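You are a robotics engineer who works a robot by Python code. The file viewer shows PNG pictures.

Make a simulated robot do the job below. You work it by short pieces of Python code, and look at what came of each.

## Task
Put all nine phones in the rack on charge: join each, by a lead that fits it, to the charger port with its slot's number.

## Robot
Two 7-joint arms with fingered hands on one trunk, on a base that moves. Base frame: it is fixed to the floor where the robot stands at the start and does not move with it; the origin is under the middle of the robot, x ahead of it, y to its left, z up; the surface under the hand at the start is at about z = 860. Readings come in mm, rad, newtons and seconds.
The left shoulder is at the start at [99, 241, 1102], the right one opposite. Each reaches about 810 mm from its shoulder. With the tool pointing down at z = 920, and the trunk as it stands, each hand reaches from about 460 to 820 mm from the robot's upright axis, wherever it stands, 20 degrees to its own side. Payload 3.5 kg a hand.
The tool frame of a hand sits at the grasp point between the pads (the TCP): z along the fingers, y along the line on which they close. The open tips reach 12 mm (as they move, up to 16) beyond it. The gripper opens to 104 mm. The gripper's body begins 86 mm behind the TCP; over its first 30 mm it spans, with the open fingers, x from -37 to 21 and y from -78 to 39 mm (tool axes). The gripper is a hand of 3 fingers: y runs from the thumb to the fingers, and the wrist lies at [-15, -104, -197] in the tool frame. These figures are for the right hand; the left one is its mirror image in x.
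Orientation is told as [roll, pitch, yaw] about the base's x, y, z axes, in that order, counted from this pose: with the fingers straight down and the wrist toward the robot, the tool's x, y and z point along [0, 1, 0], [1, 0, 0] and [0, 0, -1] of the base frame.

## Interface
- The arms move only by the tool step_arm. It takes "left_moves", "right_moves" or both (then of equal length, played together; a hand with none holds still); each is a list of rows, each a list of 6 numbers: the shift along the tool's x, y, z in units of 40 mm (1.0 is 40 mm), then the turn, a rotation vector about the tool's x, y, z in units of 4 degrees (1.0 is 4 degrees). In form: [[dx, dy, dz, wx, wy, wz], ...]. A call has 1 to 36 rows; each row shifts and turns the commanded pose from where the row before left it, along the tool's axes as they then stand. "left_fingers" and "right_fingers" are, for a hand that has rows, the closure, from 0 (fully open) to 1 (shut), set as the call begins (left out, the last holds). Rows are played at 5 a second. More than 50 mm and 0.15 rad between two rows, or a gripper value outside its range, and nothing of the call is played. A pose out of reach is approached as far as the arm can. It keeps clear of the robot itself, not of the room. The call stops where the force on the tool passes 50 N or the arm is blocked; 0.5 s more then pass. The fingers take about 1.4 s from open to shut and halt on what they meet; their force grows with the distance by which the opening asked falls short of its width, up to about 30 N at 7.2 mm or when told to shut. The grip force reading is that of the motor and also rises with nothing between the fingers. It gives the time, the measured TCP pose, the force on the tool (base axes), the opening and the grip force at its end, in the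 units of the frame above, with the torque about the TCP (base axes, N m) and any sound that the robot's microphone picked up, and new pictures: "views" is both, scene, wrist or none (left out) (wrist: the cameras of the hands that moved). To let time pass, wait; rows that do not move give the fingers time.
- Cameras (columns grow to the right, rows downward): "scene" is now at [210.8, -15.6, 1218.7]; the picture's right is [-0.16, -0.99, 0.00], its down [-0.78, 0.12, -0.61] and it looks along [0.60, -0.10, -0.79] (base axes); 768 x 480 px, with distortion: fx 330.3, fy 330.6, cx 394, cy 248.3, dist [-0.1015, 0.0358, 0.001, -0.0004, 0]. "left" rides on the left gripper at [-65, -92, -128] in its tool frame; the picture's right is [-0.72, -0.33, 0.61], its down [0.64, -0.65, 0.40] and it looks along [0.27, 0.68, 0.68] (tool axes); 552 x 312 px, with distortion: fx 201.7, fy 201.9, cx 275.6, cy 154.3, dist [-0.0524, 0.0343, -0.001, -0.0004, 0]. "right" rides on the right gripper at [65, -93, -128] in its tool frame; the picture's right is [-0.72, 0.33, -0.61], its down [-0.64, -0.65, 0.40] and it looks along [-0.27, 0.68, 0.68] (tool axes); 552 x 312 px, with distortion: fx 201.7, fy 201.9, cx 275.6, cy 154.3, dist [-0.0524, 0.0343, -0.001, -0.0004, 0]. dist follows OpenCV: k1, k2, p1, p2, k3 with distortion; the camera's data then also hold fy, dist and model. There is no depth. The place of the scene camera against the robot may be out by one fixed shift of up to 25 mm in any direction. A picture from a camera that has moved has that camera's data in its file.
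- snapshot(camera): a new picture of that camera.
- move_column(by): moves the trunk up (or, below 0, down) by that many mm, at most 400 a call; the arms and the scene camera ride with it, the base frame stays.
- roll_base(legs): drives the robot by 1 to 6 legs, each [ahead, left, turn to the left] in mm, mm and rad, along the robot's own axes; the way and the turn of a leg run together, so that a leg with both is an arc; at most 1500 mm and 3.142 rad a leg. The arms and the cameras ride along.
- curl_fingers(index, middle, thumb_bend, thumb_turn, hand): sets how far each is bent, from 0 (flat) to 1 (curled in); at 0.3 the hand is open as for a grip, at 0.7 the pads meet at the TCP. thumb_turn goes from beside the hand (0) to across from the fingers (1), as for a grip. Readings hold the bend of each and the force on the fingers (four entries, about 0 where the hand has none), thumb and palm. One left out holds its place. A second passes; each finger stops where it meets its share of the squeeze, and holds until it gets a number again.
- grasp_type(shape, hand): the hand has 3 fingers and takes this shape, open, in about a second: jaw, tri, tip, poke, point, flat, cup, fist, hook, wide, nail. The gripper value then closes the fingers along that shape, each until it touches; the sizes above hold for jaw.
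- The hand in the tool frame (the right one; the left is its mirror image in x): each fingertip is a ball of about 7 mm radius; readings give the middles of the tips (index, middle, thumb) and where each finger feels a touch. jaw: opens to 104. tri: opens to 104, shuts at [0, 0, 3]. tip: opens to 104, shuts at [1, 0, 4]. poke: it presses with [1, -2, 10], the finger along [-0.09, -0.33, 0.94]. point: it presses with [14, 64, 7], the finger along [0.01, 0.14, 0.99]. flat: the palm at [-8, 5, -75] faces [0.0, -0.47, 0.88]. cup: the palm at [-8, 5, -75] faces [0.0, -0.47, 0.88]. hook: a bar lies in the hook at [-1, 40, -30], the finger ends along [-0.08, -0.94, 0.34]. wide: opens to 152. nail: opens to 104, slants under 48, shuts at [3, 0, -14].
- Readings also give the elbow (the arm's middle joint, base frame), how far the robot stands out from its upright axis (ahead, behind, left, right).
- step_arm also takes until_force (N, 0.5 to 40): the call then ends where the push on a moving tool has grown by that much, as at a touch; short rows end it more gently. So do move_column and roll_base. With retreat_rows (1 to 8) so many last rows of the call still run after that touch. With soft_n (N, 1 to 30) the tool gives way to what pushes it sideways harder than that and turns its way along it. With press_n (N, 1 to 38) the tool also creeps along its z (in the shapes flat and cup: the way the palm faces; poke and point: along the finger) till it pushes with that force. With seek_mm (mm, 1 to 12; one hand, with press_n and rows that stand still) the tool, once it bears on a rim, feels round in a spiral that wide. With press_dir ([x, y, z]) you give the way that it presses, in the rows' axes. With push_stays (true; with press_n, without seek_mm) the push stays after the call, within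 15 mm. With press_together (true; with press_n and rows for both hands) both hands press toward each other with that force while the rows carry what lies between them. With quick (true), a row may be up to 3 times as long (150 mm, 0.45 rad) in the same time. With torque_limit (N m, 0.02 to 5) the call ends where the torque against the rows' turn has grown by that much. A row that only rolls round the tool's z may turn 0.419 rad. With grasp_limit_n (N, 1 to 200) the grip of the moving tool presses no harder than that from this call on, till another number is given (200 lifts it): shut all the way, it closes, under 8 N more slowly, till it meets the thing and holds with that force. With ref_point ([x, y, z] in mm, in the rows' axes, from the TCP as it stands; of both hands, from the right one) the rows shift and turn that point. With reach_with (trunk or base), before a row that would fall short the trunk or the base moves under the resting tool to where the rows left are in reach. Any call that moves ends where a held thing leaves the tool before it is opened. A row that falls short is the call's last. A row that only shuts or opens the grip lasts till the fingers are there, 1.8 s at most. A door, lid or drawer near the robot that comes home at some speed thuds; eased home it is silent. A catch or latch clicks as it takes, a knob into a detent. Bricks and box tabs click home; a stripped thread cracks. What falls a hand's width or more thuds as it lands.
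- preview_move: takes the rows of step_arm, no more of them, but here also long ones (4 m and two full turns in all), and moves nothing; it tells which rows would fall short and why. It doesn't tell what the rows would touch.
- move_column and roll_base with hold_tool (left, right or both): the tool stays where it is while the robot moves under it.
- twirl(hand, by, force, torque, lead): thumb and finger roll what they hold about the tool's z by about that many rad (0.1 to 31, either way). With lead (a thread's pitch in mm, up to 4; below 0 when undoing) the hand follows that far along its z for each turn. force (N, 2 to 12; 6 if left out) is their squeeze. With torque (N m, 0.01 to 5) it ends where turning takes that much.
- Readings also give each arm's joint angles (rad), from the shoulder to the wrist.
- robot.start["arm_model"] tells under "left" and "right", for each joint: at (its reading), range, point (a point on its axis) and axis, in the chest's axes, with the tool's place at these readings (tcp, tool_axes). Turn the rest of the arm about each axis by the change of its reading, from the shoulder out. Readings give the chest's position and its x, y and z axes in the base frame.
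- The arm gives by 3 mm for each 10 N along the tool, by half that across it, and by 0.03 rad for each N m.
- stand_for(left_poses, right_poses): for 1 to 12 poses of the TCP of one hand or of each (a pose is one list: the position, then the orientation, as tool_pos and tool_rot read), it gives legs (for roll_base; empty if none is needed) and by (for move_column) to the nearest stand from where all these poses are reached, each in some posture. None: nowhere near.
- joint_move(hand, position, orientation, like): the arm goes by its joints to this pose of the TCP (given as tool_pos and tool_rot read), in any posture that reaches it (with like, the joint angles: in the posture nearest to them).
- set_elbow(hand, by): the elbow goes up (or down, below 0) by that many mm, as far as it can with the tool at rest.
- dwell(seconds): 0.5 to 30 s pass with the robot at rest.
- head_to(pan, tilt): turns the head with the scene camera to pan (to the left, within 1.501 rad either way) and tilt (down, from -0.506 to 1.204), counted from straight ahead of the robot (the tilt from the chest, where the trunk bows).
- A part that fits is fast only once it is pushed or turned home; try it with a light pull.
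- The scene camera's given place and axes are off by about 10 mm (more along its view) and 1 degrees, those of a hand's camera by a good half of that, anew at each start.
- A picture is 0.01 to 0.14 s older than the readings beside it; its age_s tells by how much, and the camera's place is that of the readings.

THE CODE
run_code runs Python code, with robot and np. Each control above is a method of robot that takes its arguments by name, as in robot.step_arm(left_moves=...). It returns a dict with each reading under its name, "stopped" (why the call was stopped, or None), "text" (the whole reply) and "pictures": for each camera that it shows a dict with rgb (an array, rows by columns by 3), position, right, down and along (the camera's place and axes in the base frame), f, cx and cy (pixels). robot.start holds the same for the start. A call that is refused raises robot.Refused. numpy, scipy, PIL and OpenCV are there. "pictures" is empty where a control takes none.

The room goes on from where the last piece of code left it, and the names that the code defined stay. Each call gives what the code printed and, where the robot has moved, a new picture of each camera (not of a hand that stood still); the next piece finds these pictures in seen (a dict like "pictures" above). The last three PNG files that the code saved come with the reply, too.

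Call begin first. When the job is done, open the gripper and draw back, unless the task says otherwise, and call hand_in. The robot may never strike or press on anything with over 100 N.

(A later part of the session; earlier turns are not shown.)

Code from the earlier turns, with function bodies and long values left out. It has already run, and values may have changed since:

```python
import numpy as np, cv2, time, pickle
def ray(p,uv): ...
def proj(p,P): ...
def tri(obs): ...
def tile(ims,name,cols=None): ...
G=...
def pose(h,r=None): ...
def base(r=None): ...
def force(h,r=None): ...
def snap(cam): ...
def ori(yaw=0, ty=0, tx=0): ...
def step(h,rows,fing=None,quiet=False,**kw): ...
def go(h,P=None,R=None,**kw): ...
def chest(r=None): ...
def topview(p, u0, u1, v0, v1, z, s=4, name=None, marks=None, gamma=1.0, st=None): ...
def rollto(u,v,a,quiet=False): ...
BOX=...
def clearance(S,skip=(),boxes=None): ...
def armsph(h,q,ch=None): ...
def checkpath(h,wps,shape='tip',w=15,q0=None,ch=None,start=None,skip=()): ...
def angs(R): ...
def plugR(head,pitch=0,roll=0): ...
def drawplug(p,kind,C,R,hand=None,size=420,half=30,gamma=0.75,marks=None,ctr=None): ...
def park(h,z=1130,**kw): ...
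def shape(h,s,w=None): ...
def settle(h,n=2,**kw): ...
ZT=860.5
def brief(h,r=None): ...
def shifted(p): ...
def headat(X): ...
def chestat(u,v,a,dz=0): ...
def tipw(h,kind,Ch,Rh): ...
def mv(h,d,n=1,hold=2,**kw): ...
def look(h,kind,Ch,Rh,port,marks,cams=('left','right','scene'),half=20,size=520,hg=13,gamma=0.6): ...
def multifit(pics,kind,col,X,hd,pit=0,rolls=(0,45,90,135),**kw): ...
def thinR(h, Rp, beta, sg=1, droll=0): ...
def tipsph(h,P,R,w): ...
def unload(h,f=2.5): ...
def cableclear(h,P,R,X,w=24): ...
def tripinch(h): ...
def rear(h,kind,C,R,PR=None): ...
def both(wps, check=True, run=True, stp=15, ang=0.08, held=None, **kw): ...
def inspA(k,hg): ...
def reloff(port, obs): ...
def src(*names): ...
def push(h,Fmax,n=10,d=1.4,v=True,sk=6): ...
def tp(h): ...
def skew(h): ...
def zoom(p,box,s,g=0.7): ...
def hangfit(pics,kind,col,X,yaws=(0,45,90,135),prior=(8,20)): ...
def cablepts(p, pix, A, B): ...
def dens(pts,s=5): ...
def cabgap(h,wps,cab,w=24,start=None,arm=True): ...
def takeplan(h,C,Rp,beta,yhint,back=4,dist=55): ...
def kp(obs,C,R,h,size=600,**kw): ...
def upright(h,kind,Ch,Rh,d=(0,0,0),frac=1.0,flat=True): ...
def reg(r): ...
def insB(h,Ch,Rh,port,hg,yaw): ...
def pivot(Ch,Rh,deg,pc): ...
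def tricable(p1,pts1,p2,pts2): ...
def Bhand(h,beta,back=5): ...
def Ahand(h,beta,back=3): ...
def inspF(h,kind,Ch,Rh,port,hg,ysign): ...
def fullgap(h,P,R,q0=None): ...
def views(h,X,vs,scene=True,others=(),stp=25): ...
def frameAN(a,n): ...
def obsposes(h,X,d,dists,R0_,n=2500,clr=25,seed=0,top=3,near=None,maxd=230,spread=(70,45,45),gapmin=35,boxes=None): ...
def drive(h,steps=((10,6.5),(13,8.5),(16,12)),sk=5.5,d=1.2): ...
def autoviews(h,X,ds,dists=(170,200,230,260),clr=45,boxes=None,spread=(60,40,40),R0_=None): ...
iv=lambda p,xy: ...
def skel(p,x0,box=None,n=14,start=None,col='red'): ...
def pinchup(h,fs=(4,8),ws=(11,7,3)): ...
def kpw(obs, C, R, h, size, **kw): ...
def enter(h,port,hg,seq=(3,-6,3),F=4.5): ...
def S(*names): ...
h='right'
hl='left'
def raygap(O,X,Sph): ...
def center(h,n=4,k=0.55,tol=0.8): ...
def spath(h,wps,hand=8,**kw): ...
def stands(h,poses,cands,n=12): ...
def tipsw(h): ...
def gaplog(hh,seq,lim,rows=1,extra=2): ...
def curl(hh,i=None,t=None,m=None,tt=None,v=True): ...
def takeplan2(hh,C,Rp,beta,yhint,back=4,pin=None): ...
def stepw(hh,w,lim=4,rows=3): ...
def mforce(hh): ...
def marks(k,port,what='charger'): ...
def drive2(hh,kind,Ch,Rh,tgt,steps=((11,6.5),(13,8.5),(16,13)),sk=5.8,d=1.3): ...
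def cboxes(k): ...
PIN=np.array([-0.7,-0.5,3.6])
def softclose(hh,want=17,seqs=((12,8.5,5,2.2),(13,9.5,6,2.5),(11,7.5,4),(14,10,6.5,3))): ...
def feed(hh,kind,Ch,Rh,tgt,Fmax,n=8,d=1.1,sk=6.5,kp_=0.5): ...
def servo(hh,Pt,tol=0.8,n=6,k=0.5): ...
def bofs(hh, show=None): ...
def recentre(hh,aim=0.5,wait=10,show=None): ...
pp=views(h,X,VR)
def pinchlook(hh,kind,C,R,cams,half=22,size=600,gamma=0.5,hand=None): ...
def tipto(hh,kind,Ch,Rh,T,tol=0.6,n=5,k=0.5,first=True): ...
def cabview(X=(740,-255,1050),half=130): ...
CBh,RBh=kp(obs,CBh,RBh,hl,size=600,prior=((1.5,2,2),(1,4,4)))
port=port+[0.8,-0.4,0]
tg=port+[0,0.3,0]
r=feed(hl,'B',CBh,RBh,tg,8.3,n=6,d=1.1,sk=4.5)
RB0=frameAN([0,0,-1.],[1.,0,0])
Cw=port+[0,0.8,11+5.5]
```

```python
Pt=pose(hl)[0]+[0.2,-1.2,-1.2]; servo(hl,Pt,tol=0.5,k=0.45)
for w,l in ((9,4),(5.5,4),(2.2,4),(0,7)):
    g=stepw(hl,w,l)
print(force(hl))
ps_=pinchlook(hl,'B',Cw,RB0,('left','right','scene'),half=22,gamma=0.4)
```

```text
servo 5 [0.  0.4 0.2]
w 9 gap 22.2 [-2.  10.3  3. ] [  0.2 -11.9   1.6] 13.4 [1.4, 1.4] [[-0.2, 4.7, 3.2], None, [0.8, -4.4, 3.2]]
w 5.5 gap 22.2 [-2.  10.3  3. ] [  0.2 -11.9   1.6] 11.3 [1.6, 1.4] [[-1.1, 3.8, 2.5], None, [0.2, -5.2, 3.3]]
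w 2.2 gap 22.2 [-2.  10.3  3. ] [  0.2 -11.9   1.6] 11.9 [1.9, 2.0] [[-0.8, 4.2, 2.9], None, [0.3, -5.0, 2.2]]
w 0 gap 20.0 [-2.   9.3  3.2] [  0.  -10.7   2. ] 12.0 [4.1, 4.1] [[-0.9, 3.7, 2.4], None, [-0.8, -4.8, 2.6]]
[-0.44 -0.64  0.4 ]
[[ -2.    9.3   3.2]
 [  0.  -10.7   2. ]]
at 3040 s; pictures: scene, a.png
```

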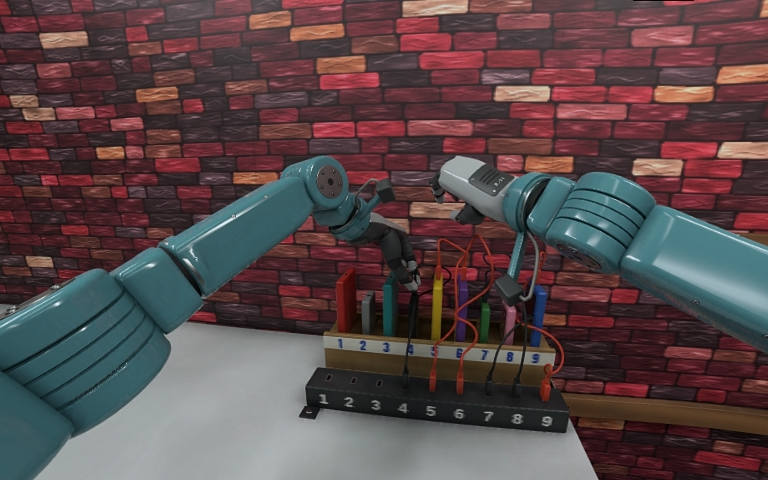

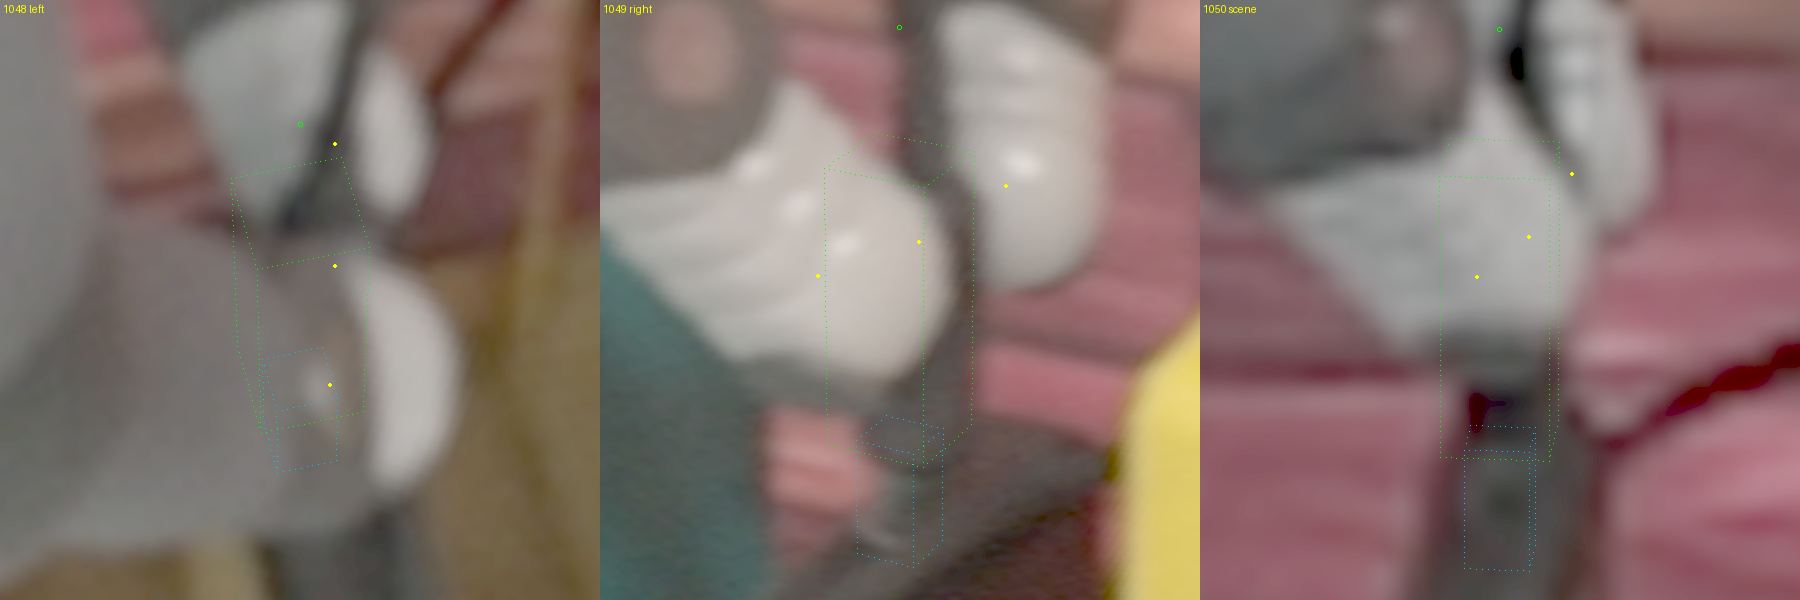

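```python
P,R=pose(hl); Cw=P+R@PIN-[0,0,6.0]; CBh=R.T@(Cw-P); RBh=R.T@RB0; tg=tipw(hl,'B',CBh,RBh)+[0,0,4]; print(tg,port)
r=drive2(hl,'B',CBh,RBh,tg,steps=((10,6),(13,9.5)),d=1.1,sk=5.5); print(r); tp(hl)
ps_=look(hl,'B',CBh,RBh,port,marks(4,port,'phone'),half=20,size=600,hg=10,gamma=0.4)
```

```text
[ 803.44 -258.96  987.85] [ 804.8 -257.5  988.3]
(-0.3,0.3,-2.5) F(0.2,0.2,1.4) sk-2.0 | (-0.6,0.4,-2.9) F(0.0,-0.2,3.6) sk-2.0 | (-0.1,-0.8,-5.1) F(0.0,0.2,4.6) sk-2.0 | (0.0,-0.8,-5.2) F(-0.4,-0.1,5.3) sk-0.3 | (0.2,-0.8,-5.5) F(-0.3,-0.0,6.4) sk-0.3 grip [9.3, 9.4] 
(-0.1,-0.3,-6.3) F(0.3,-0.5,8.2) sk-0.4 | (-0.8,0.3,-7.5) F(0.4,-0.3,9.1) sk-0.4 | (-1.2,-0.1,-7.0) F(0.0,-0.1,9.1) sk-2.0 | (-1.4,-0.2,-7.4) F(0.3,-0.1,11.2) sk-2.0 grip [12.8, 12.4] 
False
left tip [0.69, 1.0, 0.67, 1.0] [[-2.9, 8.4, 4.1], [9.2, -1.8, -57.7], [-0.9, -9.4, 2.4]] 8.7 [12.8, 12.4] [[-1.7, 5.1, 2.5], None, [-1.9, -3.7, 2.7]]
ids [1051, 1052, 1053] tip-port [-2.72 -1.69 -7.84]
at 3049 s; pictures: scene, left, a.png
```

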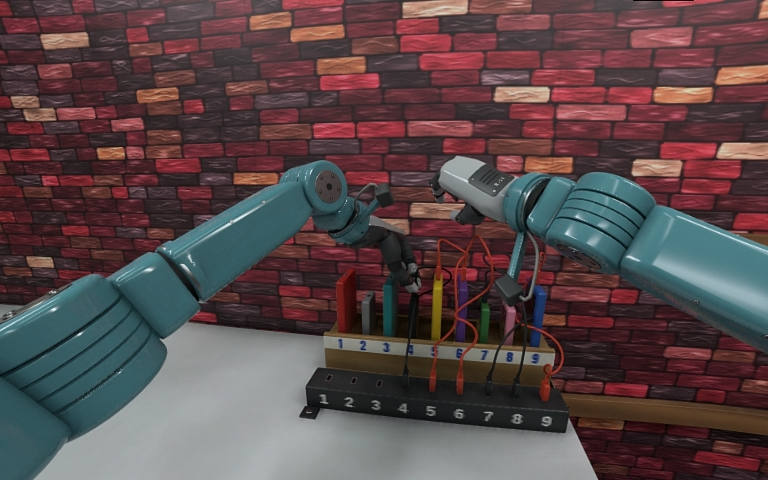

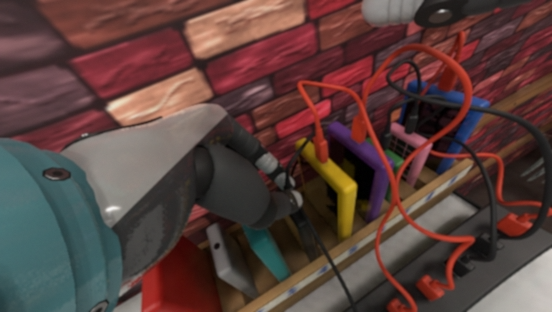

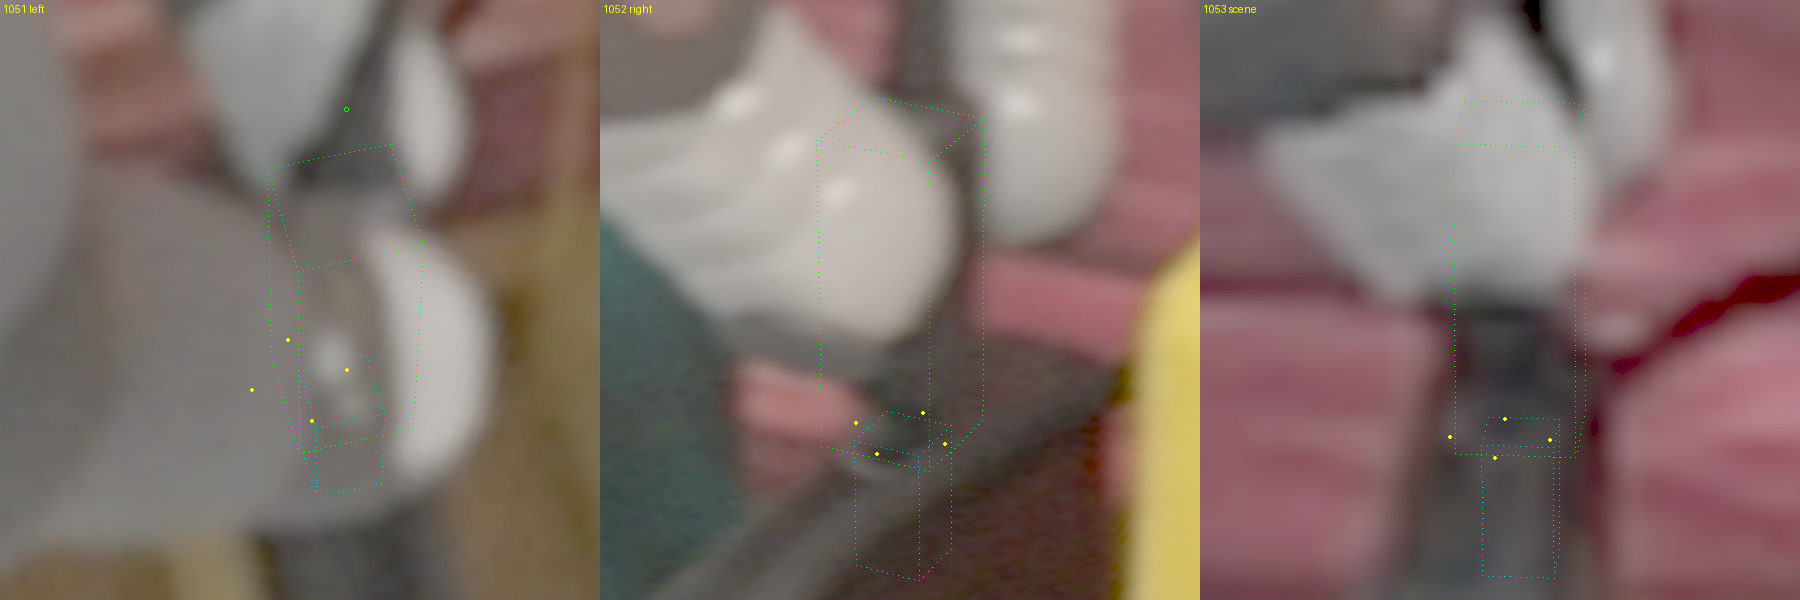

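```python
tg=tg+[-0.3,0.3,0]
r=drive2(hl,'B',CBh,RBh,tg,steps=((16,13.5),),d=1.0,sk=5.5); print(r); tp(hl)
ps_=look(hl,'B',CBh,RBh,port,marks(4,port,'phone'),half=20,size=600,hg=10,gamma=0.4)
```

```text
(-0.2,-0.7,-6.7) F(0.7,-0.2,11.2) sk-0.2 | (0.5,-1.0,-10.4) F(0.2,0.1,8.8) sk-0.2['heard: snap'] grip [16.0, 15.1] 
True
left tip [0.69, 1.0, 0.67, 1.0] [[-1.1, 9.4, 3.3], [9.2, -1.8, -57.7], [-0.9, -9.4, 2.4]] 8.9 [16.0, 15.1] [[-0.4, 5.0, 2.8], None, [-1.3, -3.6, 2.2]]
ids [1054, 1055, 1056] tip-port [ -1.15  -2.12 -10.85]
at 3052 s; pictures: scene, left, a.png
```

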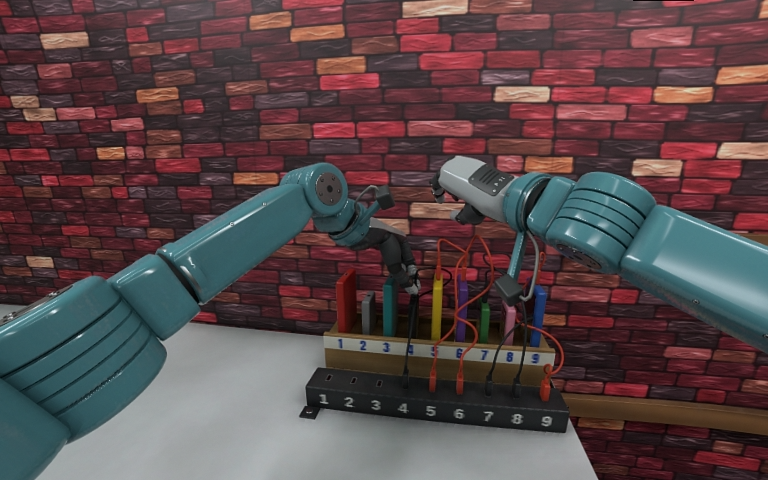

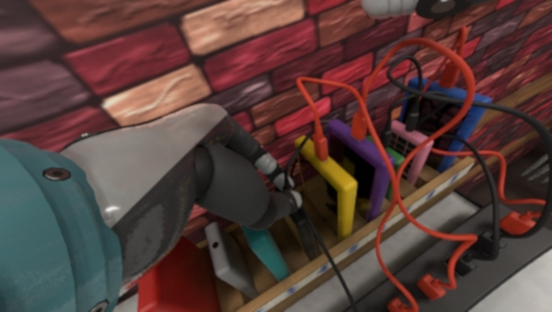

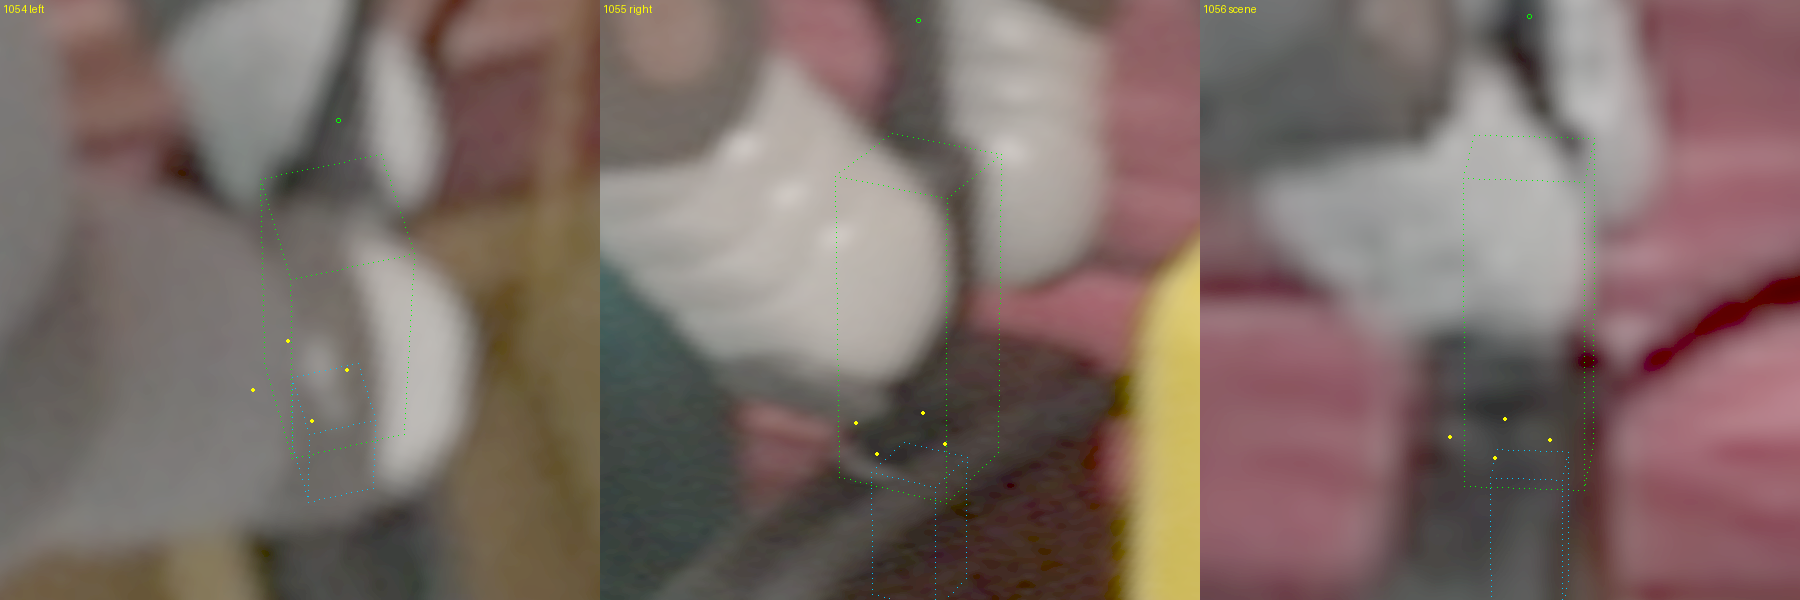

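```python
push(hl,12.8,n=5,d=1.0,sk=5)
unload(hl); step(hl,[[0]*6]*3,fing=1-16/103.,quiet=True)
P,R=pose(hl); go(hl,P+[0,3,14],stp=3,until_force=2.5); go(hl,P+[0,10,28],stp=4,until_force=2.5)
Cw=port+[0,0,11]
ps_=[snap(c) for c in ('left','right','scene')]
tile([drawplug(q,'B',Cw,RB0,None,half=22,size=500,gamma=0.4) for q in ps_[1:]]+[drawplug(q,None,Cw+[0,0,20],RB0,None,half=65,size=500,gamma=0.45) for q in ps_[1:]],'a.png')
```

```text
z1006.1 F(0.8,0.5,8.9) sk(0.2,-0.9) | z1005.4 F(0.8,0.5,11.6) sk(0.2,-0.9) | z1005.3 F(0.6,1.1,11.1) sk(0.2,-0.9) | z1005.1 F(0.7,0.2,11.7) sk(0.2,-0.9) | z1004.8 F(2.0,-0.3,12.9) sk(0.2,-0.9) grip [16.5, 15.1] 
unloaded [-0.44  0.09  0.8 ]
t3063 l P[ 804.5 -253.6 1020.1] F[-0.7  0.   0.3] w18.0 ff(0.0, 0.0, 0.1) err 0.9 mm 0.0 deg
t3064 l P[ 804.8 -246.  1033.9] F[0.2 0.1 0. ] w18.0 ff(0.0, 0.1, 0.0) err 1.0 mm 0.0 deg
at 3064 s; pictures: scene, left, a.png
```

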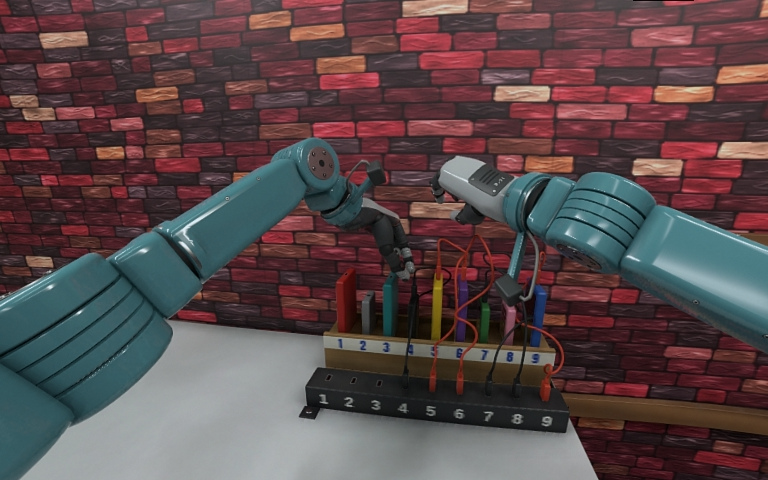

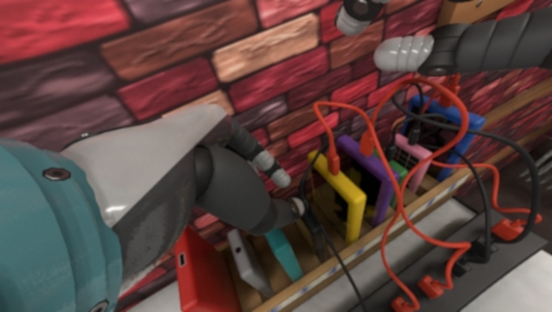

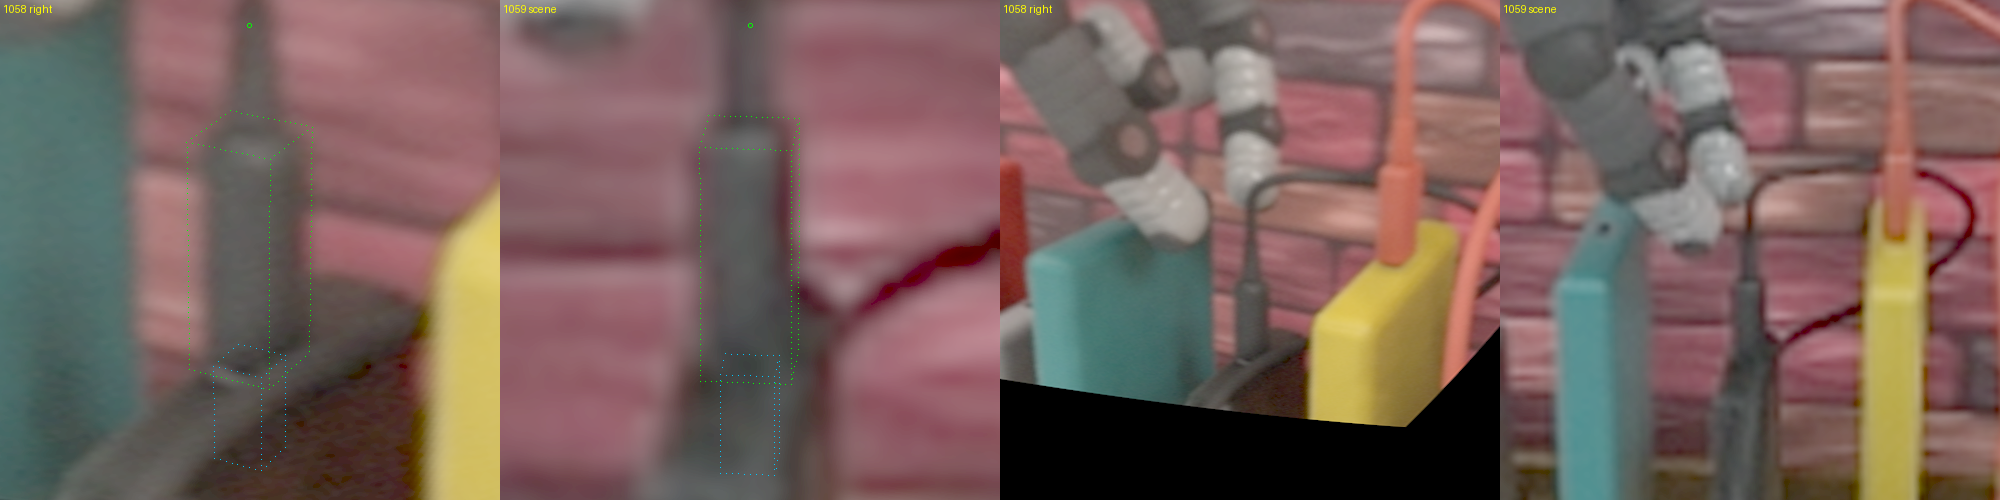

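```python
P,R=pose(hl); go(hl,P+[-10,25,45],stp=8,until_force=3)
spath(h,[((720,-350,1165),None),((600,-440,1140),ori(25,-15,-20))],stp=18,until_force=4)
spath(hl,[((700,-160,1120),None),((580,-100,1120),ori(-20,0,0))],stp=18)
reg(robot.move_column(by=100,hold_tool='both')); park(h); park(hl); print(chest()[0])
rollto(20,-325,0,quiet=True); rollto(20,330,0)
headat((640,350,860)); p=snap('scene')
topview(p,560,860,230,520,864,s=3,name='a.png',gamma=0.8)
```

```text
t3067 l P[ 794.5 -221.8 1080. ] F[-0.7  0.3 -0.9] w18.0 ff(0.0, 0.0, 0.0) err 1.4 mm 0.0 deg
t3076 r P[ 599.  -438.6 1140.9] F[-0.7  0.4 -0.4] w18.2 ff(0.1, 0.0, 0.0) err 2.0 mm 0.4 deg
t3080 l P[ 578.4  -99.9 1117.6] F[ 0.3 -0.2  0.5] w18.0 ff(0.0, 0.1, 0.1) err 2.9 mm 0.4 deg
[ 110.48 -322.79 1112.  ]
base [ 21.16 292.64  -0.01] stopped in leg 1: the robot was blocked (the scanner: something stands in an arm's way); the commanded pose is now the measured one
at 3097 s; pictures: scene, right, left, a.png
```

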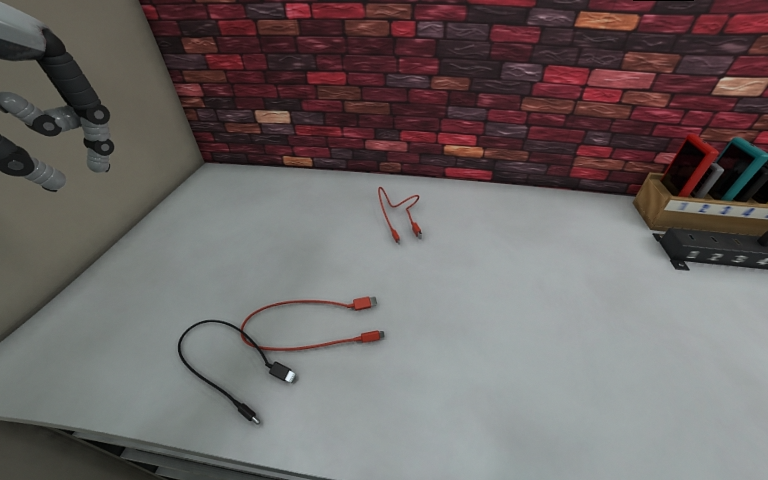

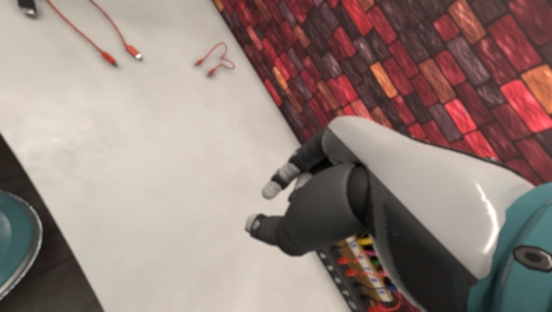

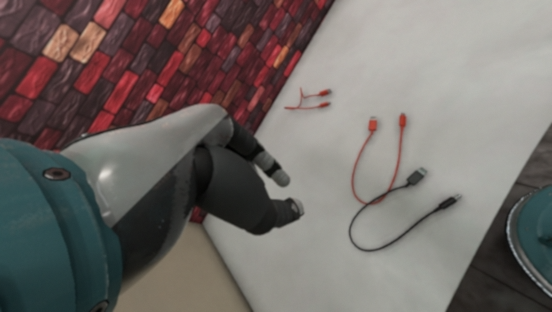

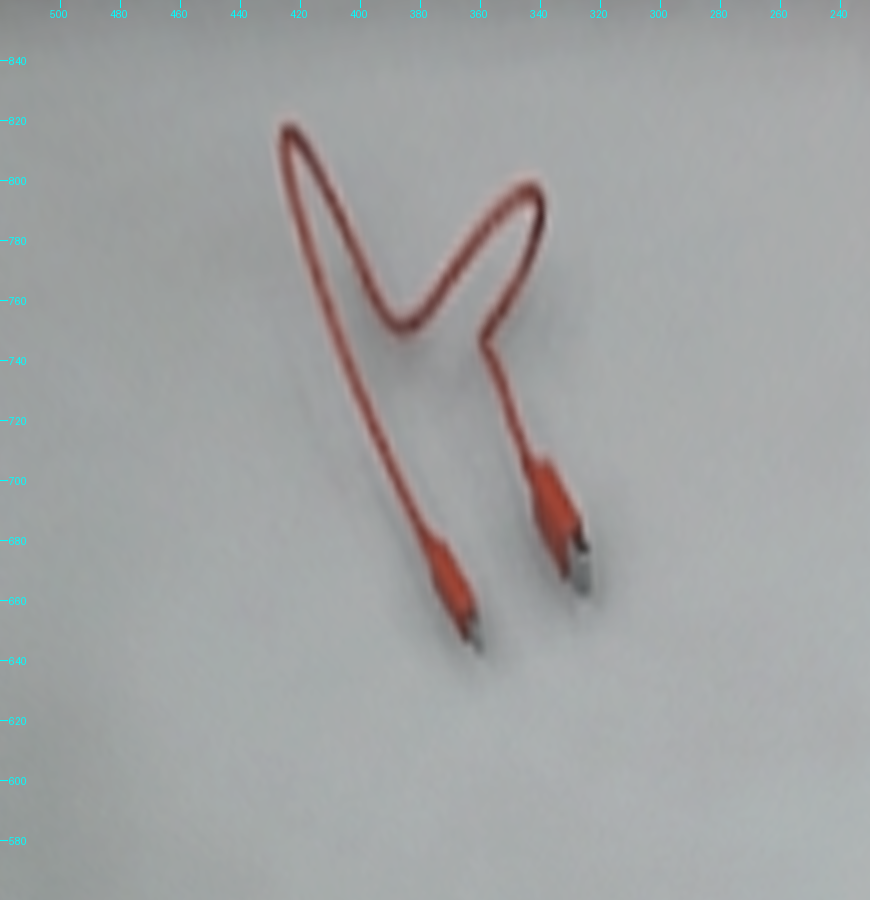

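```python
rollto(30,170,0); headat((660,300,860))
X=np.array([682,333,868.]); shape(hl,'tip',22)
spath(hl,[((560,420,1020),ori(-30,0,0))],stp=20)
pp=autoviews(hl,X,[(-0.5,0.6,0.65),(-0.85,-0.1,0.55),(-0.3,0.2,0.9)],dists=(150,180,210),clr=60,R0_=ori(-30,0,-10),spread=(45,30,35))
pp.append(snap('scene'))
tile([drawplug(p,'A',X,plugR(-155,0,90),None,half=30,size=480,gamma=0.7) for p in pp],'a.png')
```

```text
base [ 28.45 170.82  -0.01] None
t3103 l P[ 561.   418.6 1018.4] F[-0.   0.4  0.2] w21.7 ff(0.0, 0.0, 0.0) | stops so far: 1 err 2.3 mm 0.2 deg
216 150 [768. 344. 948.] [-49.  16. -44.]
256 180 [682. 411. 956.] [  9.  19. -45.]
Traceback (most recent call last):
  File "code461", line 4, in <module>
    pp=autoviews(hl,X,[(-0.5,0.6,0.65),(-0.85,-0.1,0.55),(-0.3,0.2,0.9)],dists=(150,180,210),clr=60,R0_=ori(-30,0,-10),spread=(45,30,35))
  File "code215", line 8, in autoviews
    assert cp['hand'][0]>10 and cp['err']<8 and cp['arm'][0]>10,cp
           ^^^^^^^^^^^^^^^^^^^^^^^^^^^^^^^^^^^^^^^^^^^^^^^^^^^^
AssertionError: {'hand': (73.7, 'table', 36), 'arm': (-43.9, 'table', 8), 'err': np.float64(87.3), 'jump': np.float64(2.35), 'q': array([ 0.63,  0.18, -0.25,  2.03,  2.77,  1.1 , -2.97])}
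at 3106 s; pictures: scene, right, left
```

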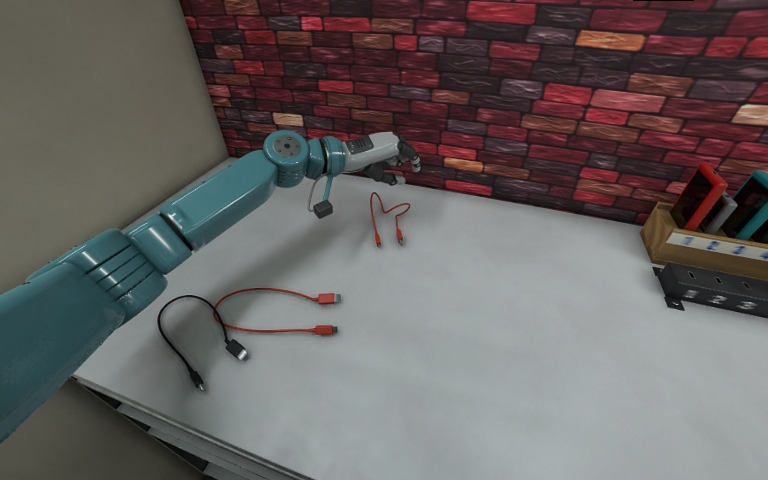

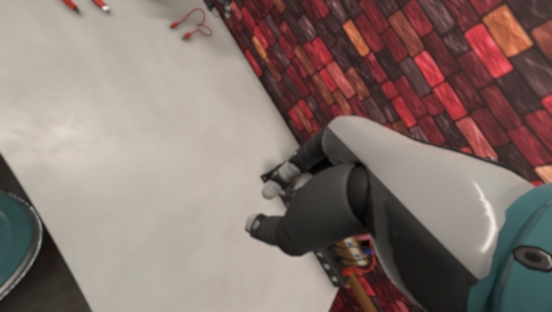

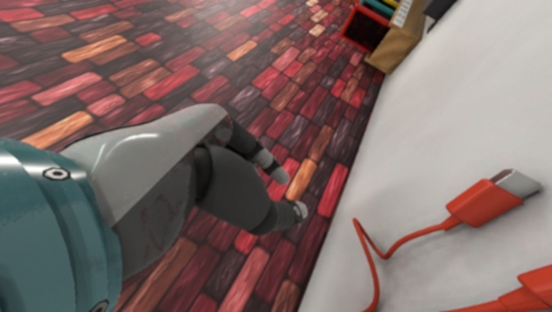

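```python
pp=[snap('left'),snap('scene')]
print(G.r[hl+'_joint angles'])
Rv=ori(-65,0,-8)
wps=[((740,340,985),ori(-55,8,-28)),((690,300,950),Rv)]
print(checkpath(hl,wps)); spath(hl,wps,stp=18); settle(hl,3); pp.append(snap('left'))
CA,RA=multifit(pp,'A','red',X,-155,rolls=(70,90,110),fixz=ZT)
tile([drawplug(shifted(p),'A',CA,RA,None,half=30,size=600,gamma=0.7) for p in pp],'a.png')
```

```text
[1.251, 0.663, -0.864, 1.189, 2.066, -0.555, -1.3]
{'hand': (87.3, 'table', 36), 'arm': (109.0, 'table', 6), 'err': np.float64(0.1), 'jump': np.float64(0.2), 'q': array([ 1.7 ,  0.57, -1.3 ,  1.13,  1.86, -1.09, -0.67])}
t3108 l P[690.9 301.  950.9] F[-0.2  0.3  0. ] w21.7 ff(0.0, 0.1, 0.1) | stops so far: 1 err 1.6 mm 0.4 deg
fit A [678.1 333.8 869.6] angs [-148.3    3.8   95.8] cost 111.5 sh [-0.2  1.   0.7 -1.1 -1.6 -0.4]
fit A [678.3 334.1 869.7] angs [-148.3    3.8   95.9] cost 110.5 sh [ 0.1  0.8  0.9 -1.  -1.4 -0.7]
fit A [678.3 334.1 869.5] angs [-148.3    3.7   96.4] cost 111.0 sh [-0.2  0.6  1.  -1.1 -1.6 -0.8]
at 3109 s; pictures: scene, left, a.png
```

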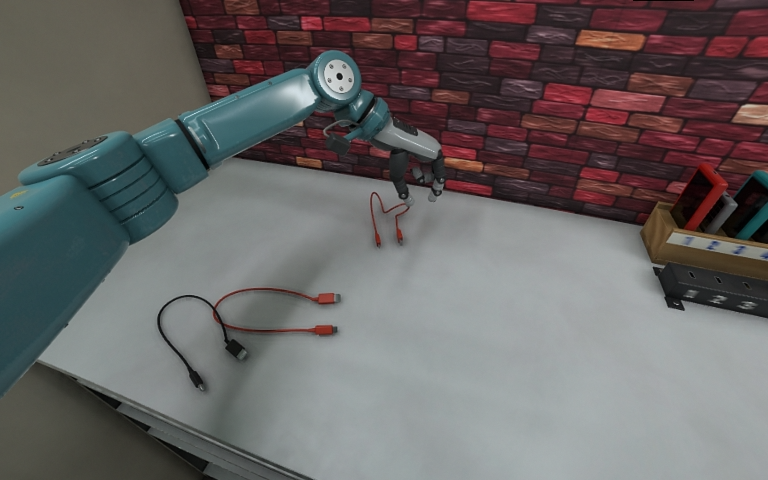

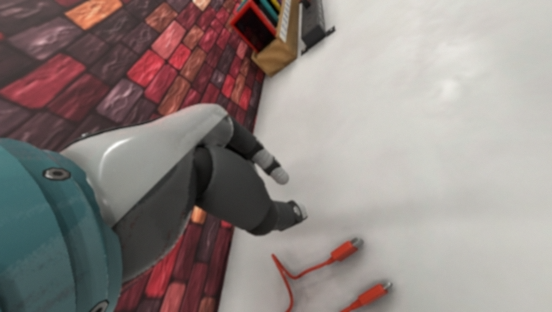

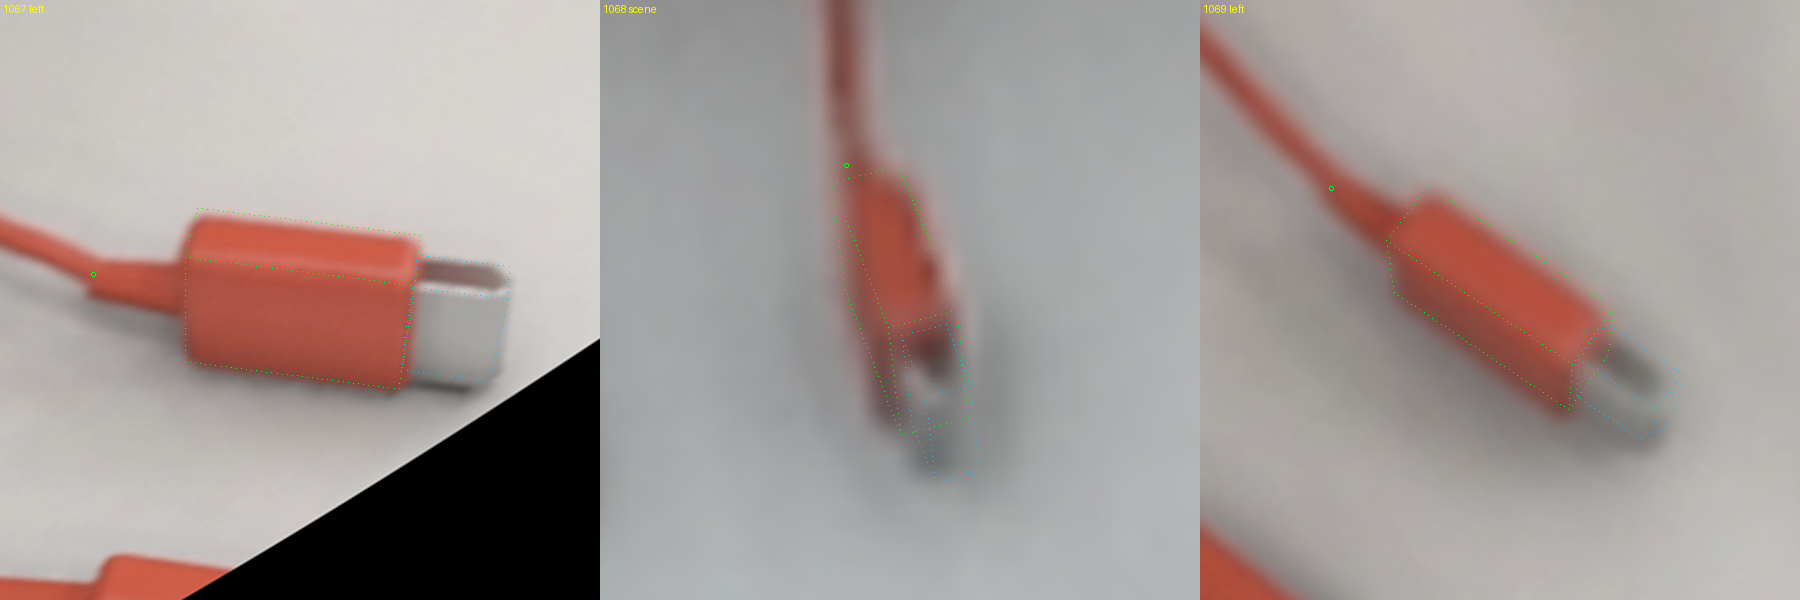

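```python
RAf=frameAN(RA[:,0],[RA[0,2],RA[1,2],0])
for be in (42,50,60,70):
    sg=1 if RAf[:,2]@[0.5,-0.85,0]>0 else -1
    Rg=thinR(hl,RAf,be,sg); Pg=CA-RAf[:,0]*3-Rg@PIN; Pg[2]+=870.3-(Pg+Rg@PIN)[2]
    print('beta',be,Pg.round(1),angs(Rg).round(0),clearance(tipsph(hl,Pg,Rg,20)))
    _=stands(hl,[(Pg+[0,0,40],Rg),(Pg,Rg)],[(30,170,0,0),(35,250,0,-60),(35,300,-0.4,-60),(35,350,-0.7,-60)],n=5)
```

```text
beta 42 [683.7 336.8 872.4] [-58. -44.  -0.] (0.7, 'table', 47)
(30, 170, 0, 0) (-100.0, array([ 1.02,  0.54, -0.75,  0.76, -1.05,  1.65, -2.95]))
(35, 250, 0, -60) (-100.0, array([ 1.86,  0.04, -0.96,  0.08,  1.91, -1.74, -0.65]))
(35, 300, -0.4, -60) (0.59, array([ 1.55,  0.97, -1.01,  1.18,  2.19, -1.42, -0.19]))
(35, 350, -0.7, -60) (0.34, array([ 1.83,  1.49, -1.53,  1.44,  2.47, -1.21, -0.27]))
beta 50 [683.4 336.6 872.8] [-58. -36.  -0.] (0.9, 'table', 47)
(30, 170, 0, 0) (-100.0, array([ 1.83, -0.09, -1.2 ,  0.08,  2.  , -1.82, -1.16]))
(35, 250, 0, -60) (0.35, array([ 1.87,  0.19, -1.37,  0.38,  2.25, -1.56, -0.58]))
(35, 300, -0.4, -60) (0.63, array([ 1.73,  1.05, -1.29,  1.3 ,  2.22, -1.28, -0.22]))
(35, 350, -0.7, -60) (0.54, array([ 1.38,  1.51, -0.98,  1.54,  2.28, -1.19, -0.19]))
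beta 60 [683.  336.4 873.2] [-58. -26.  -0.] (1.0, 'table', 47)
(30, 170, 0, 0) (-100.0, array([ 1.74,  0.19, -2.52,  0.08, -2.81, -1.56, -1.05]))
(35, 250, 0, -60) (0.55, array([ 1.78,  0.32, -1.11,  0.79,  1.89, -1.46, -0.41]))
(35, 300, -0.4, -60) (0.79, array([ 1.78,  1.08, -1.3 ,  1.44,  2.07, -1.22, -0.17]))
(35, 350, -0.7, -60) (0.78, array([ 0.8 ,  1.49, -0.3 ,  1.67,  2.04, -1.21, -0.08]))
beta 70 [682.6 336.1 873.6] [-58. -16.  -0.] (1.2, 'table', 47)
(30, 170, 0, 0) (0.7, array([ 1.76,  0.45, -1.49,  0.76,  2.13, -1.28, -0.71]))
(35, 250, 0, -60) (0.58, array([ 1.72,  0.37, -1.01,  1.03,  1.67, -1.42, -0.32]))
(35, 300, -0.4, -60) (0.54, array([ 1.41,  0.98, -0.7 ,  1.58,  1.64, -1.43, -0.04]))
(35, 350, -0.7, -60) (0.7, array([ 0.34,  1.68,  0.04,  1.79,  2.03, -1.02, -0.08]))
at 3109 s; pictures: none, as the robot has not moved
```

```python
BOX['lwall']=[-2000,900,875,1000,0,3000]
a,b,c=pp
tile([zoom(a,(330,190,552,312),3.5),zoom(b,(355,180,425,255),8),zoom(c,(250,225,400,312),5)],'a.png')
sg=1 if RAf[:,2]@[0.5,-0.85,0]>0 else -1
Rg=thinR(hl,RAf,43,sg); Pg=CA-RAf[:,0]*3-Rg@PIN; Pg[2]+=870.3-(Pg+Rg@PIN)[2]
cands=[(33,240,-0.4,-60),(33,270,-0.4,-60),(33,270,-0.3,-60),(33,230,-0.5,-60),(33,300,-0.4,-60)]
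out=stands(hl,[(Pg+[0,0,40],Rg),(Pg,Rg)],cands,n=6)
for cd,o in zip(cands,out): print(cd,clearance(armsph(hl,o[1],chestat(*cd)),boxes={'l':BOX['lwall']}))
```

```text
(33, 240, -0.4, -60) (0.44, array([ 1.75,  1.11, -1.36,  1.13,  2.41, -1.43, -0.37]))
(33, 270, -0.4, -60) (0.54, array([ 1.53,  1.02, -0.97,  1.16,  2.19, -1.47, -0.24]))
(33, 270, -0.3, -60) (0.44, array([ 1.81,  0.86, -1.45,  1.03,  2.42, -1.38, -0.36]))
(33, 230, -0.5, -60) (0.45, array([ 1.28,  1.23, -0.7 ,  1.2 ,  2.21, -1.56, -0.29]))
(33, 300, -0.4, -60) (0.61, array([ 1.58,  0.98, -1.07,  1.18,  2.21, -1.4 , -0.21]))
(33, 240, -0.4, -60) (235.8, 'l', 6)
(33, 270, -0.4, -60) (223.5, 'l', 6)
(33, 270, -0.3, -60) (225.4, 'l', 6)
(33, 230, -0.5, -60) (251.8, 'l', 6)
(33, 300, -0.4, -60) (205.6, 'l', 6)
at 3109 s; pictures: none, as the robot has not moved
```

```python
tile([zoom(a,(330,190,552,312),2.9),zoom(b,(355,180,425,255),6),zoom(c,(250,225,400,312),4.3)],'a.png')
spath(hl,[((620,330,1060),ori(-45,0,-5))],stp=20)
rollto(20,275,0,quiet=True); rollto(20,275,-0.4); rollto(33,275,-0.4)
reg(robot.move_column(by=-60)); print(brief(hl),brief(h),base())
headat((680,330,870))
```

```text
t3111 l P[ 619.6  330.9 1058.3] F[-0.2 -0.7  0.9] w21.7 ff(0.0, 0.0, 0.0) | stops so far: 1 err 2.0 mm 0.5 deg
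base [ 22.38 278.97  -0.4 ] None
base [ 35.01 272.01  -0.4 ] None
t3117 l P[ 645.5  198.6 1000.3] F[-0.9 -0.  -0.1] w21.7 ff(0.0, 0.0, 0.0) | stops so far: 1 t3117 r P[ 272.4 -150.1 1074.3] F[-0.4  0.4 -0.4] w18.2 ff(0.0, 0.0, 0.0) | stops so far: 1 [ 34.91 271.98  -0.4 ]
at 3118 s; pictures: scene, right, left, a.png
```

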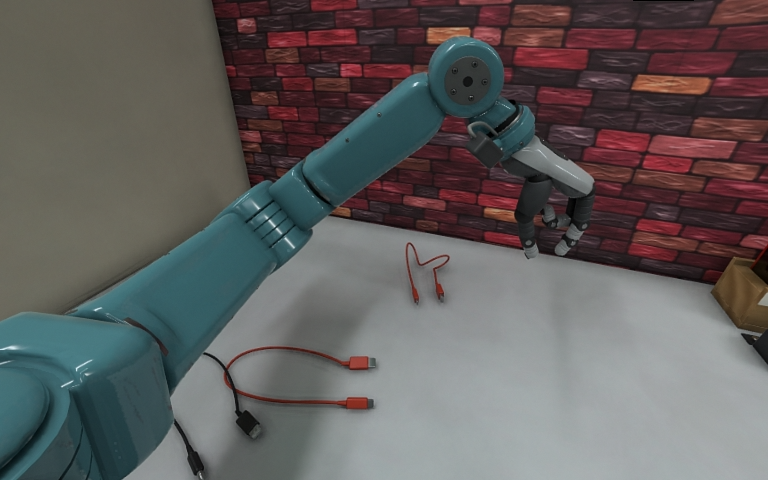

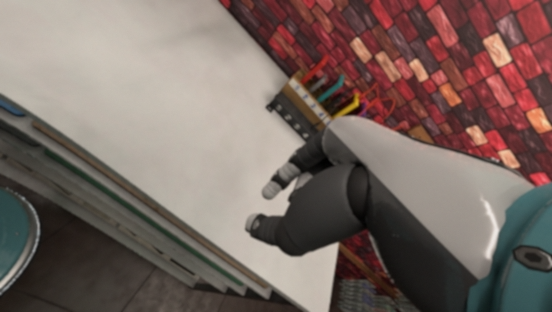

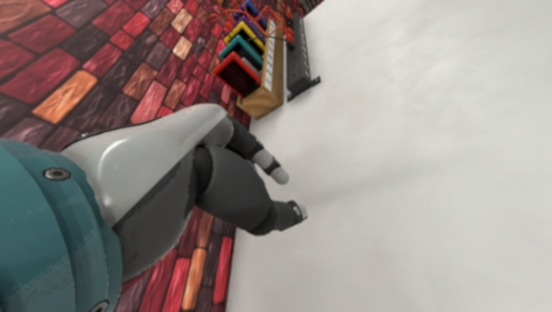

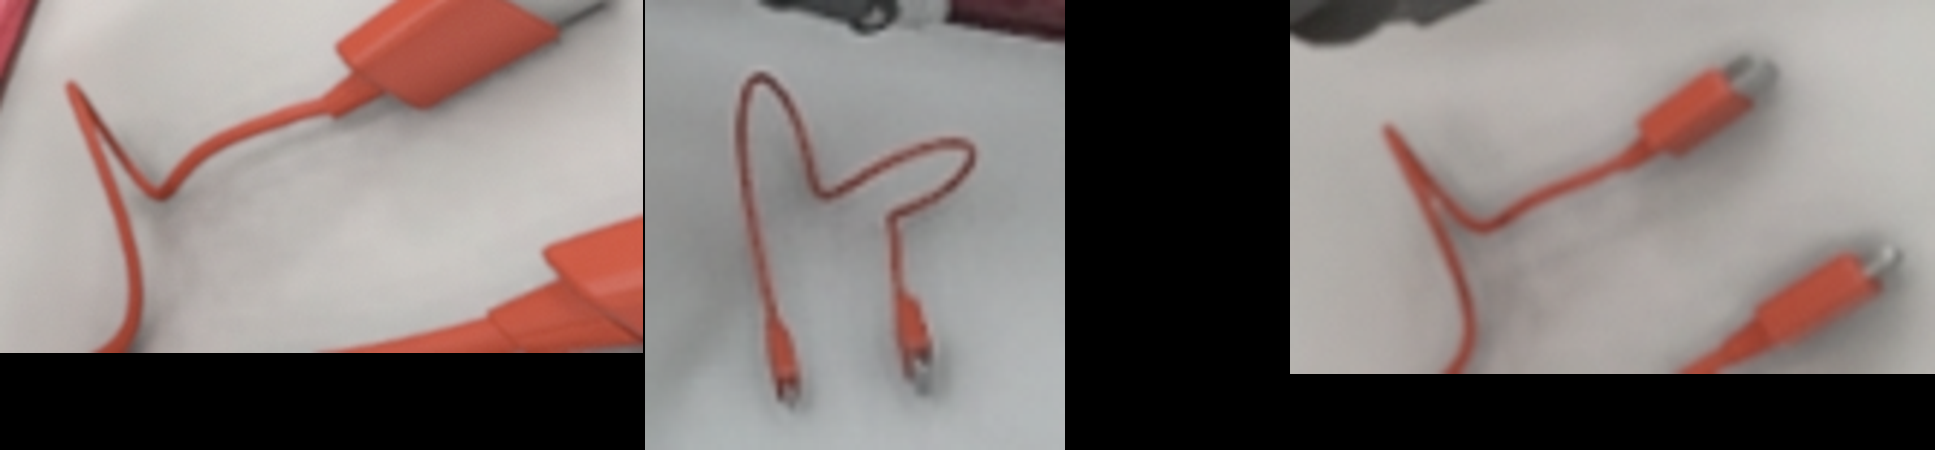

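```python
d=snap('scene')
k1=tri([(a,(385.2,257.9)),(b,(396.2,215.8)),(c,(295,278))]); k2=tri([(a,(354.1,219.3)),(b,(408.8,205)),(c,(272.6,254.5))]); print(k1,k2)
zoom(d,(395,230,465,310),9).save('b.png')
pr0=None
P3=ray(b,(374.2,192.5))[0]
for z in (870,885,900,915): 
    X3=b['position']+P3*(z-b['position'][2])/P3[2]; print(z,X3.round(0),proj(d,X3).round(1))
print(proj(d,k2[0]),proj(d,k1[0]),proj(d,CA))
```

```text
(array([740.77, 358.9 , 867.3 ]), [array([ 0.9, -0.6]), array([-0.1,  0.2]), array([-0.8,  0.3])]) (array([756.15, 337.75, 889.03]), [array([1.2, 0.3]), array([-0. , -0.5]), array([ 0.1, -0.1])])
870 [806. 429. 870.] [408.7 243.4]
885 [783. 420. 885.] [409.7 243.2]
900 [760. 411. 900.] [410.7 243. ]
915 [738. 402. 915.] [411.9 242.7]
[449.23 256.89] [434.67 269.25] [440.02 292.03]
at 3118 s; pictures: b.png
```

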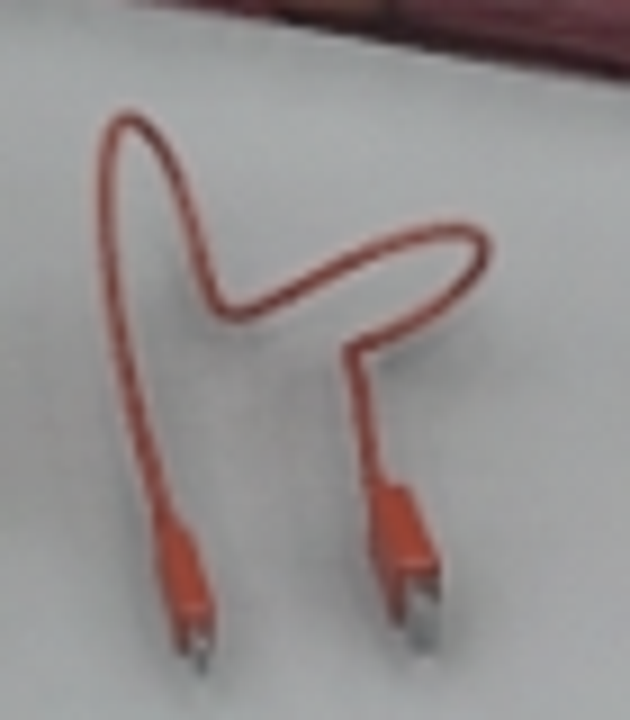

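```python
cab=np.array([[700,345,871],[720,352,872],[741,359,867],[750,345,875],[756,338,889],[750,352,893],[745,385,868],[765,402,885],[770,415,902],[745,410,898],[715,392,882],[680,375,868],[655,365,866]],float)
for be in (43,48):
    Rg=thinR(hl,RAf,be,sg); Pg=CA-RAf[:,0]*3-Rg@PIN; Pg[2]+=870.5-(Pg+Rg@PIN)[2]
    print(be,cabgap(hl,[(Pg,Rg)],cab,w=20,start=(Pg+[0,0,40],Rg),arm=False))
Rg=thinR(hl,RAf,44,sg); Pg=CA-RAf[:,0]*3-Rg@PIN; Pg[2]+=870.5-(Pg+Rg@PIN)[2]
wps=[((660,300,970),ori(-58,-25,0)),(Pg+[0,0,35],Rg)]
print(checkpath(hl,wps+[(Pg,Rg)]))
spath(hl,wps,stp=15); settle(hl,3)
ps_=[snap('left'),snap('scene')]
tile([drawplug(q,'A',CA,RA,None,half=30,size=600,gamma=0.7) for q in ps_],'a.png')
```

```text
43 [(9.1, 36)]
48 [(10.2, 36)]
{'hand': (12.1, 'table', 28), 'arm': (44.1, 'table', 6), 'err': np.float64(0.0), 'jump': np.float64(0.11), 'q': array([ 1.25,  0.91, -0.61,  1.17,  1.95, -1.53, -0.25])}
t3121 l P[684.2 334.5 907.6] F[ 0.4 -0.4 -0.9] w21.7 ff(0.0, 0.1, 0.1) | stops so far: 1 err 2.3 mm 0.5 deg
at 3122 s; pictures: scene, left, a.png
```

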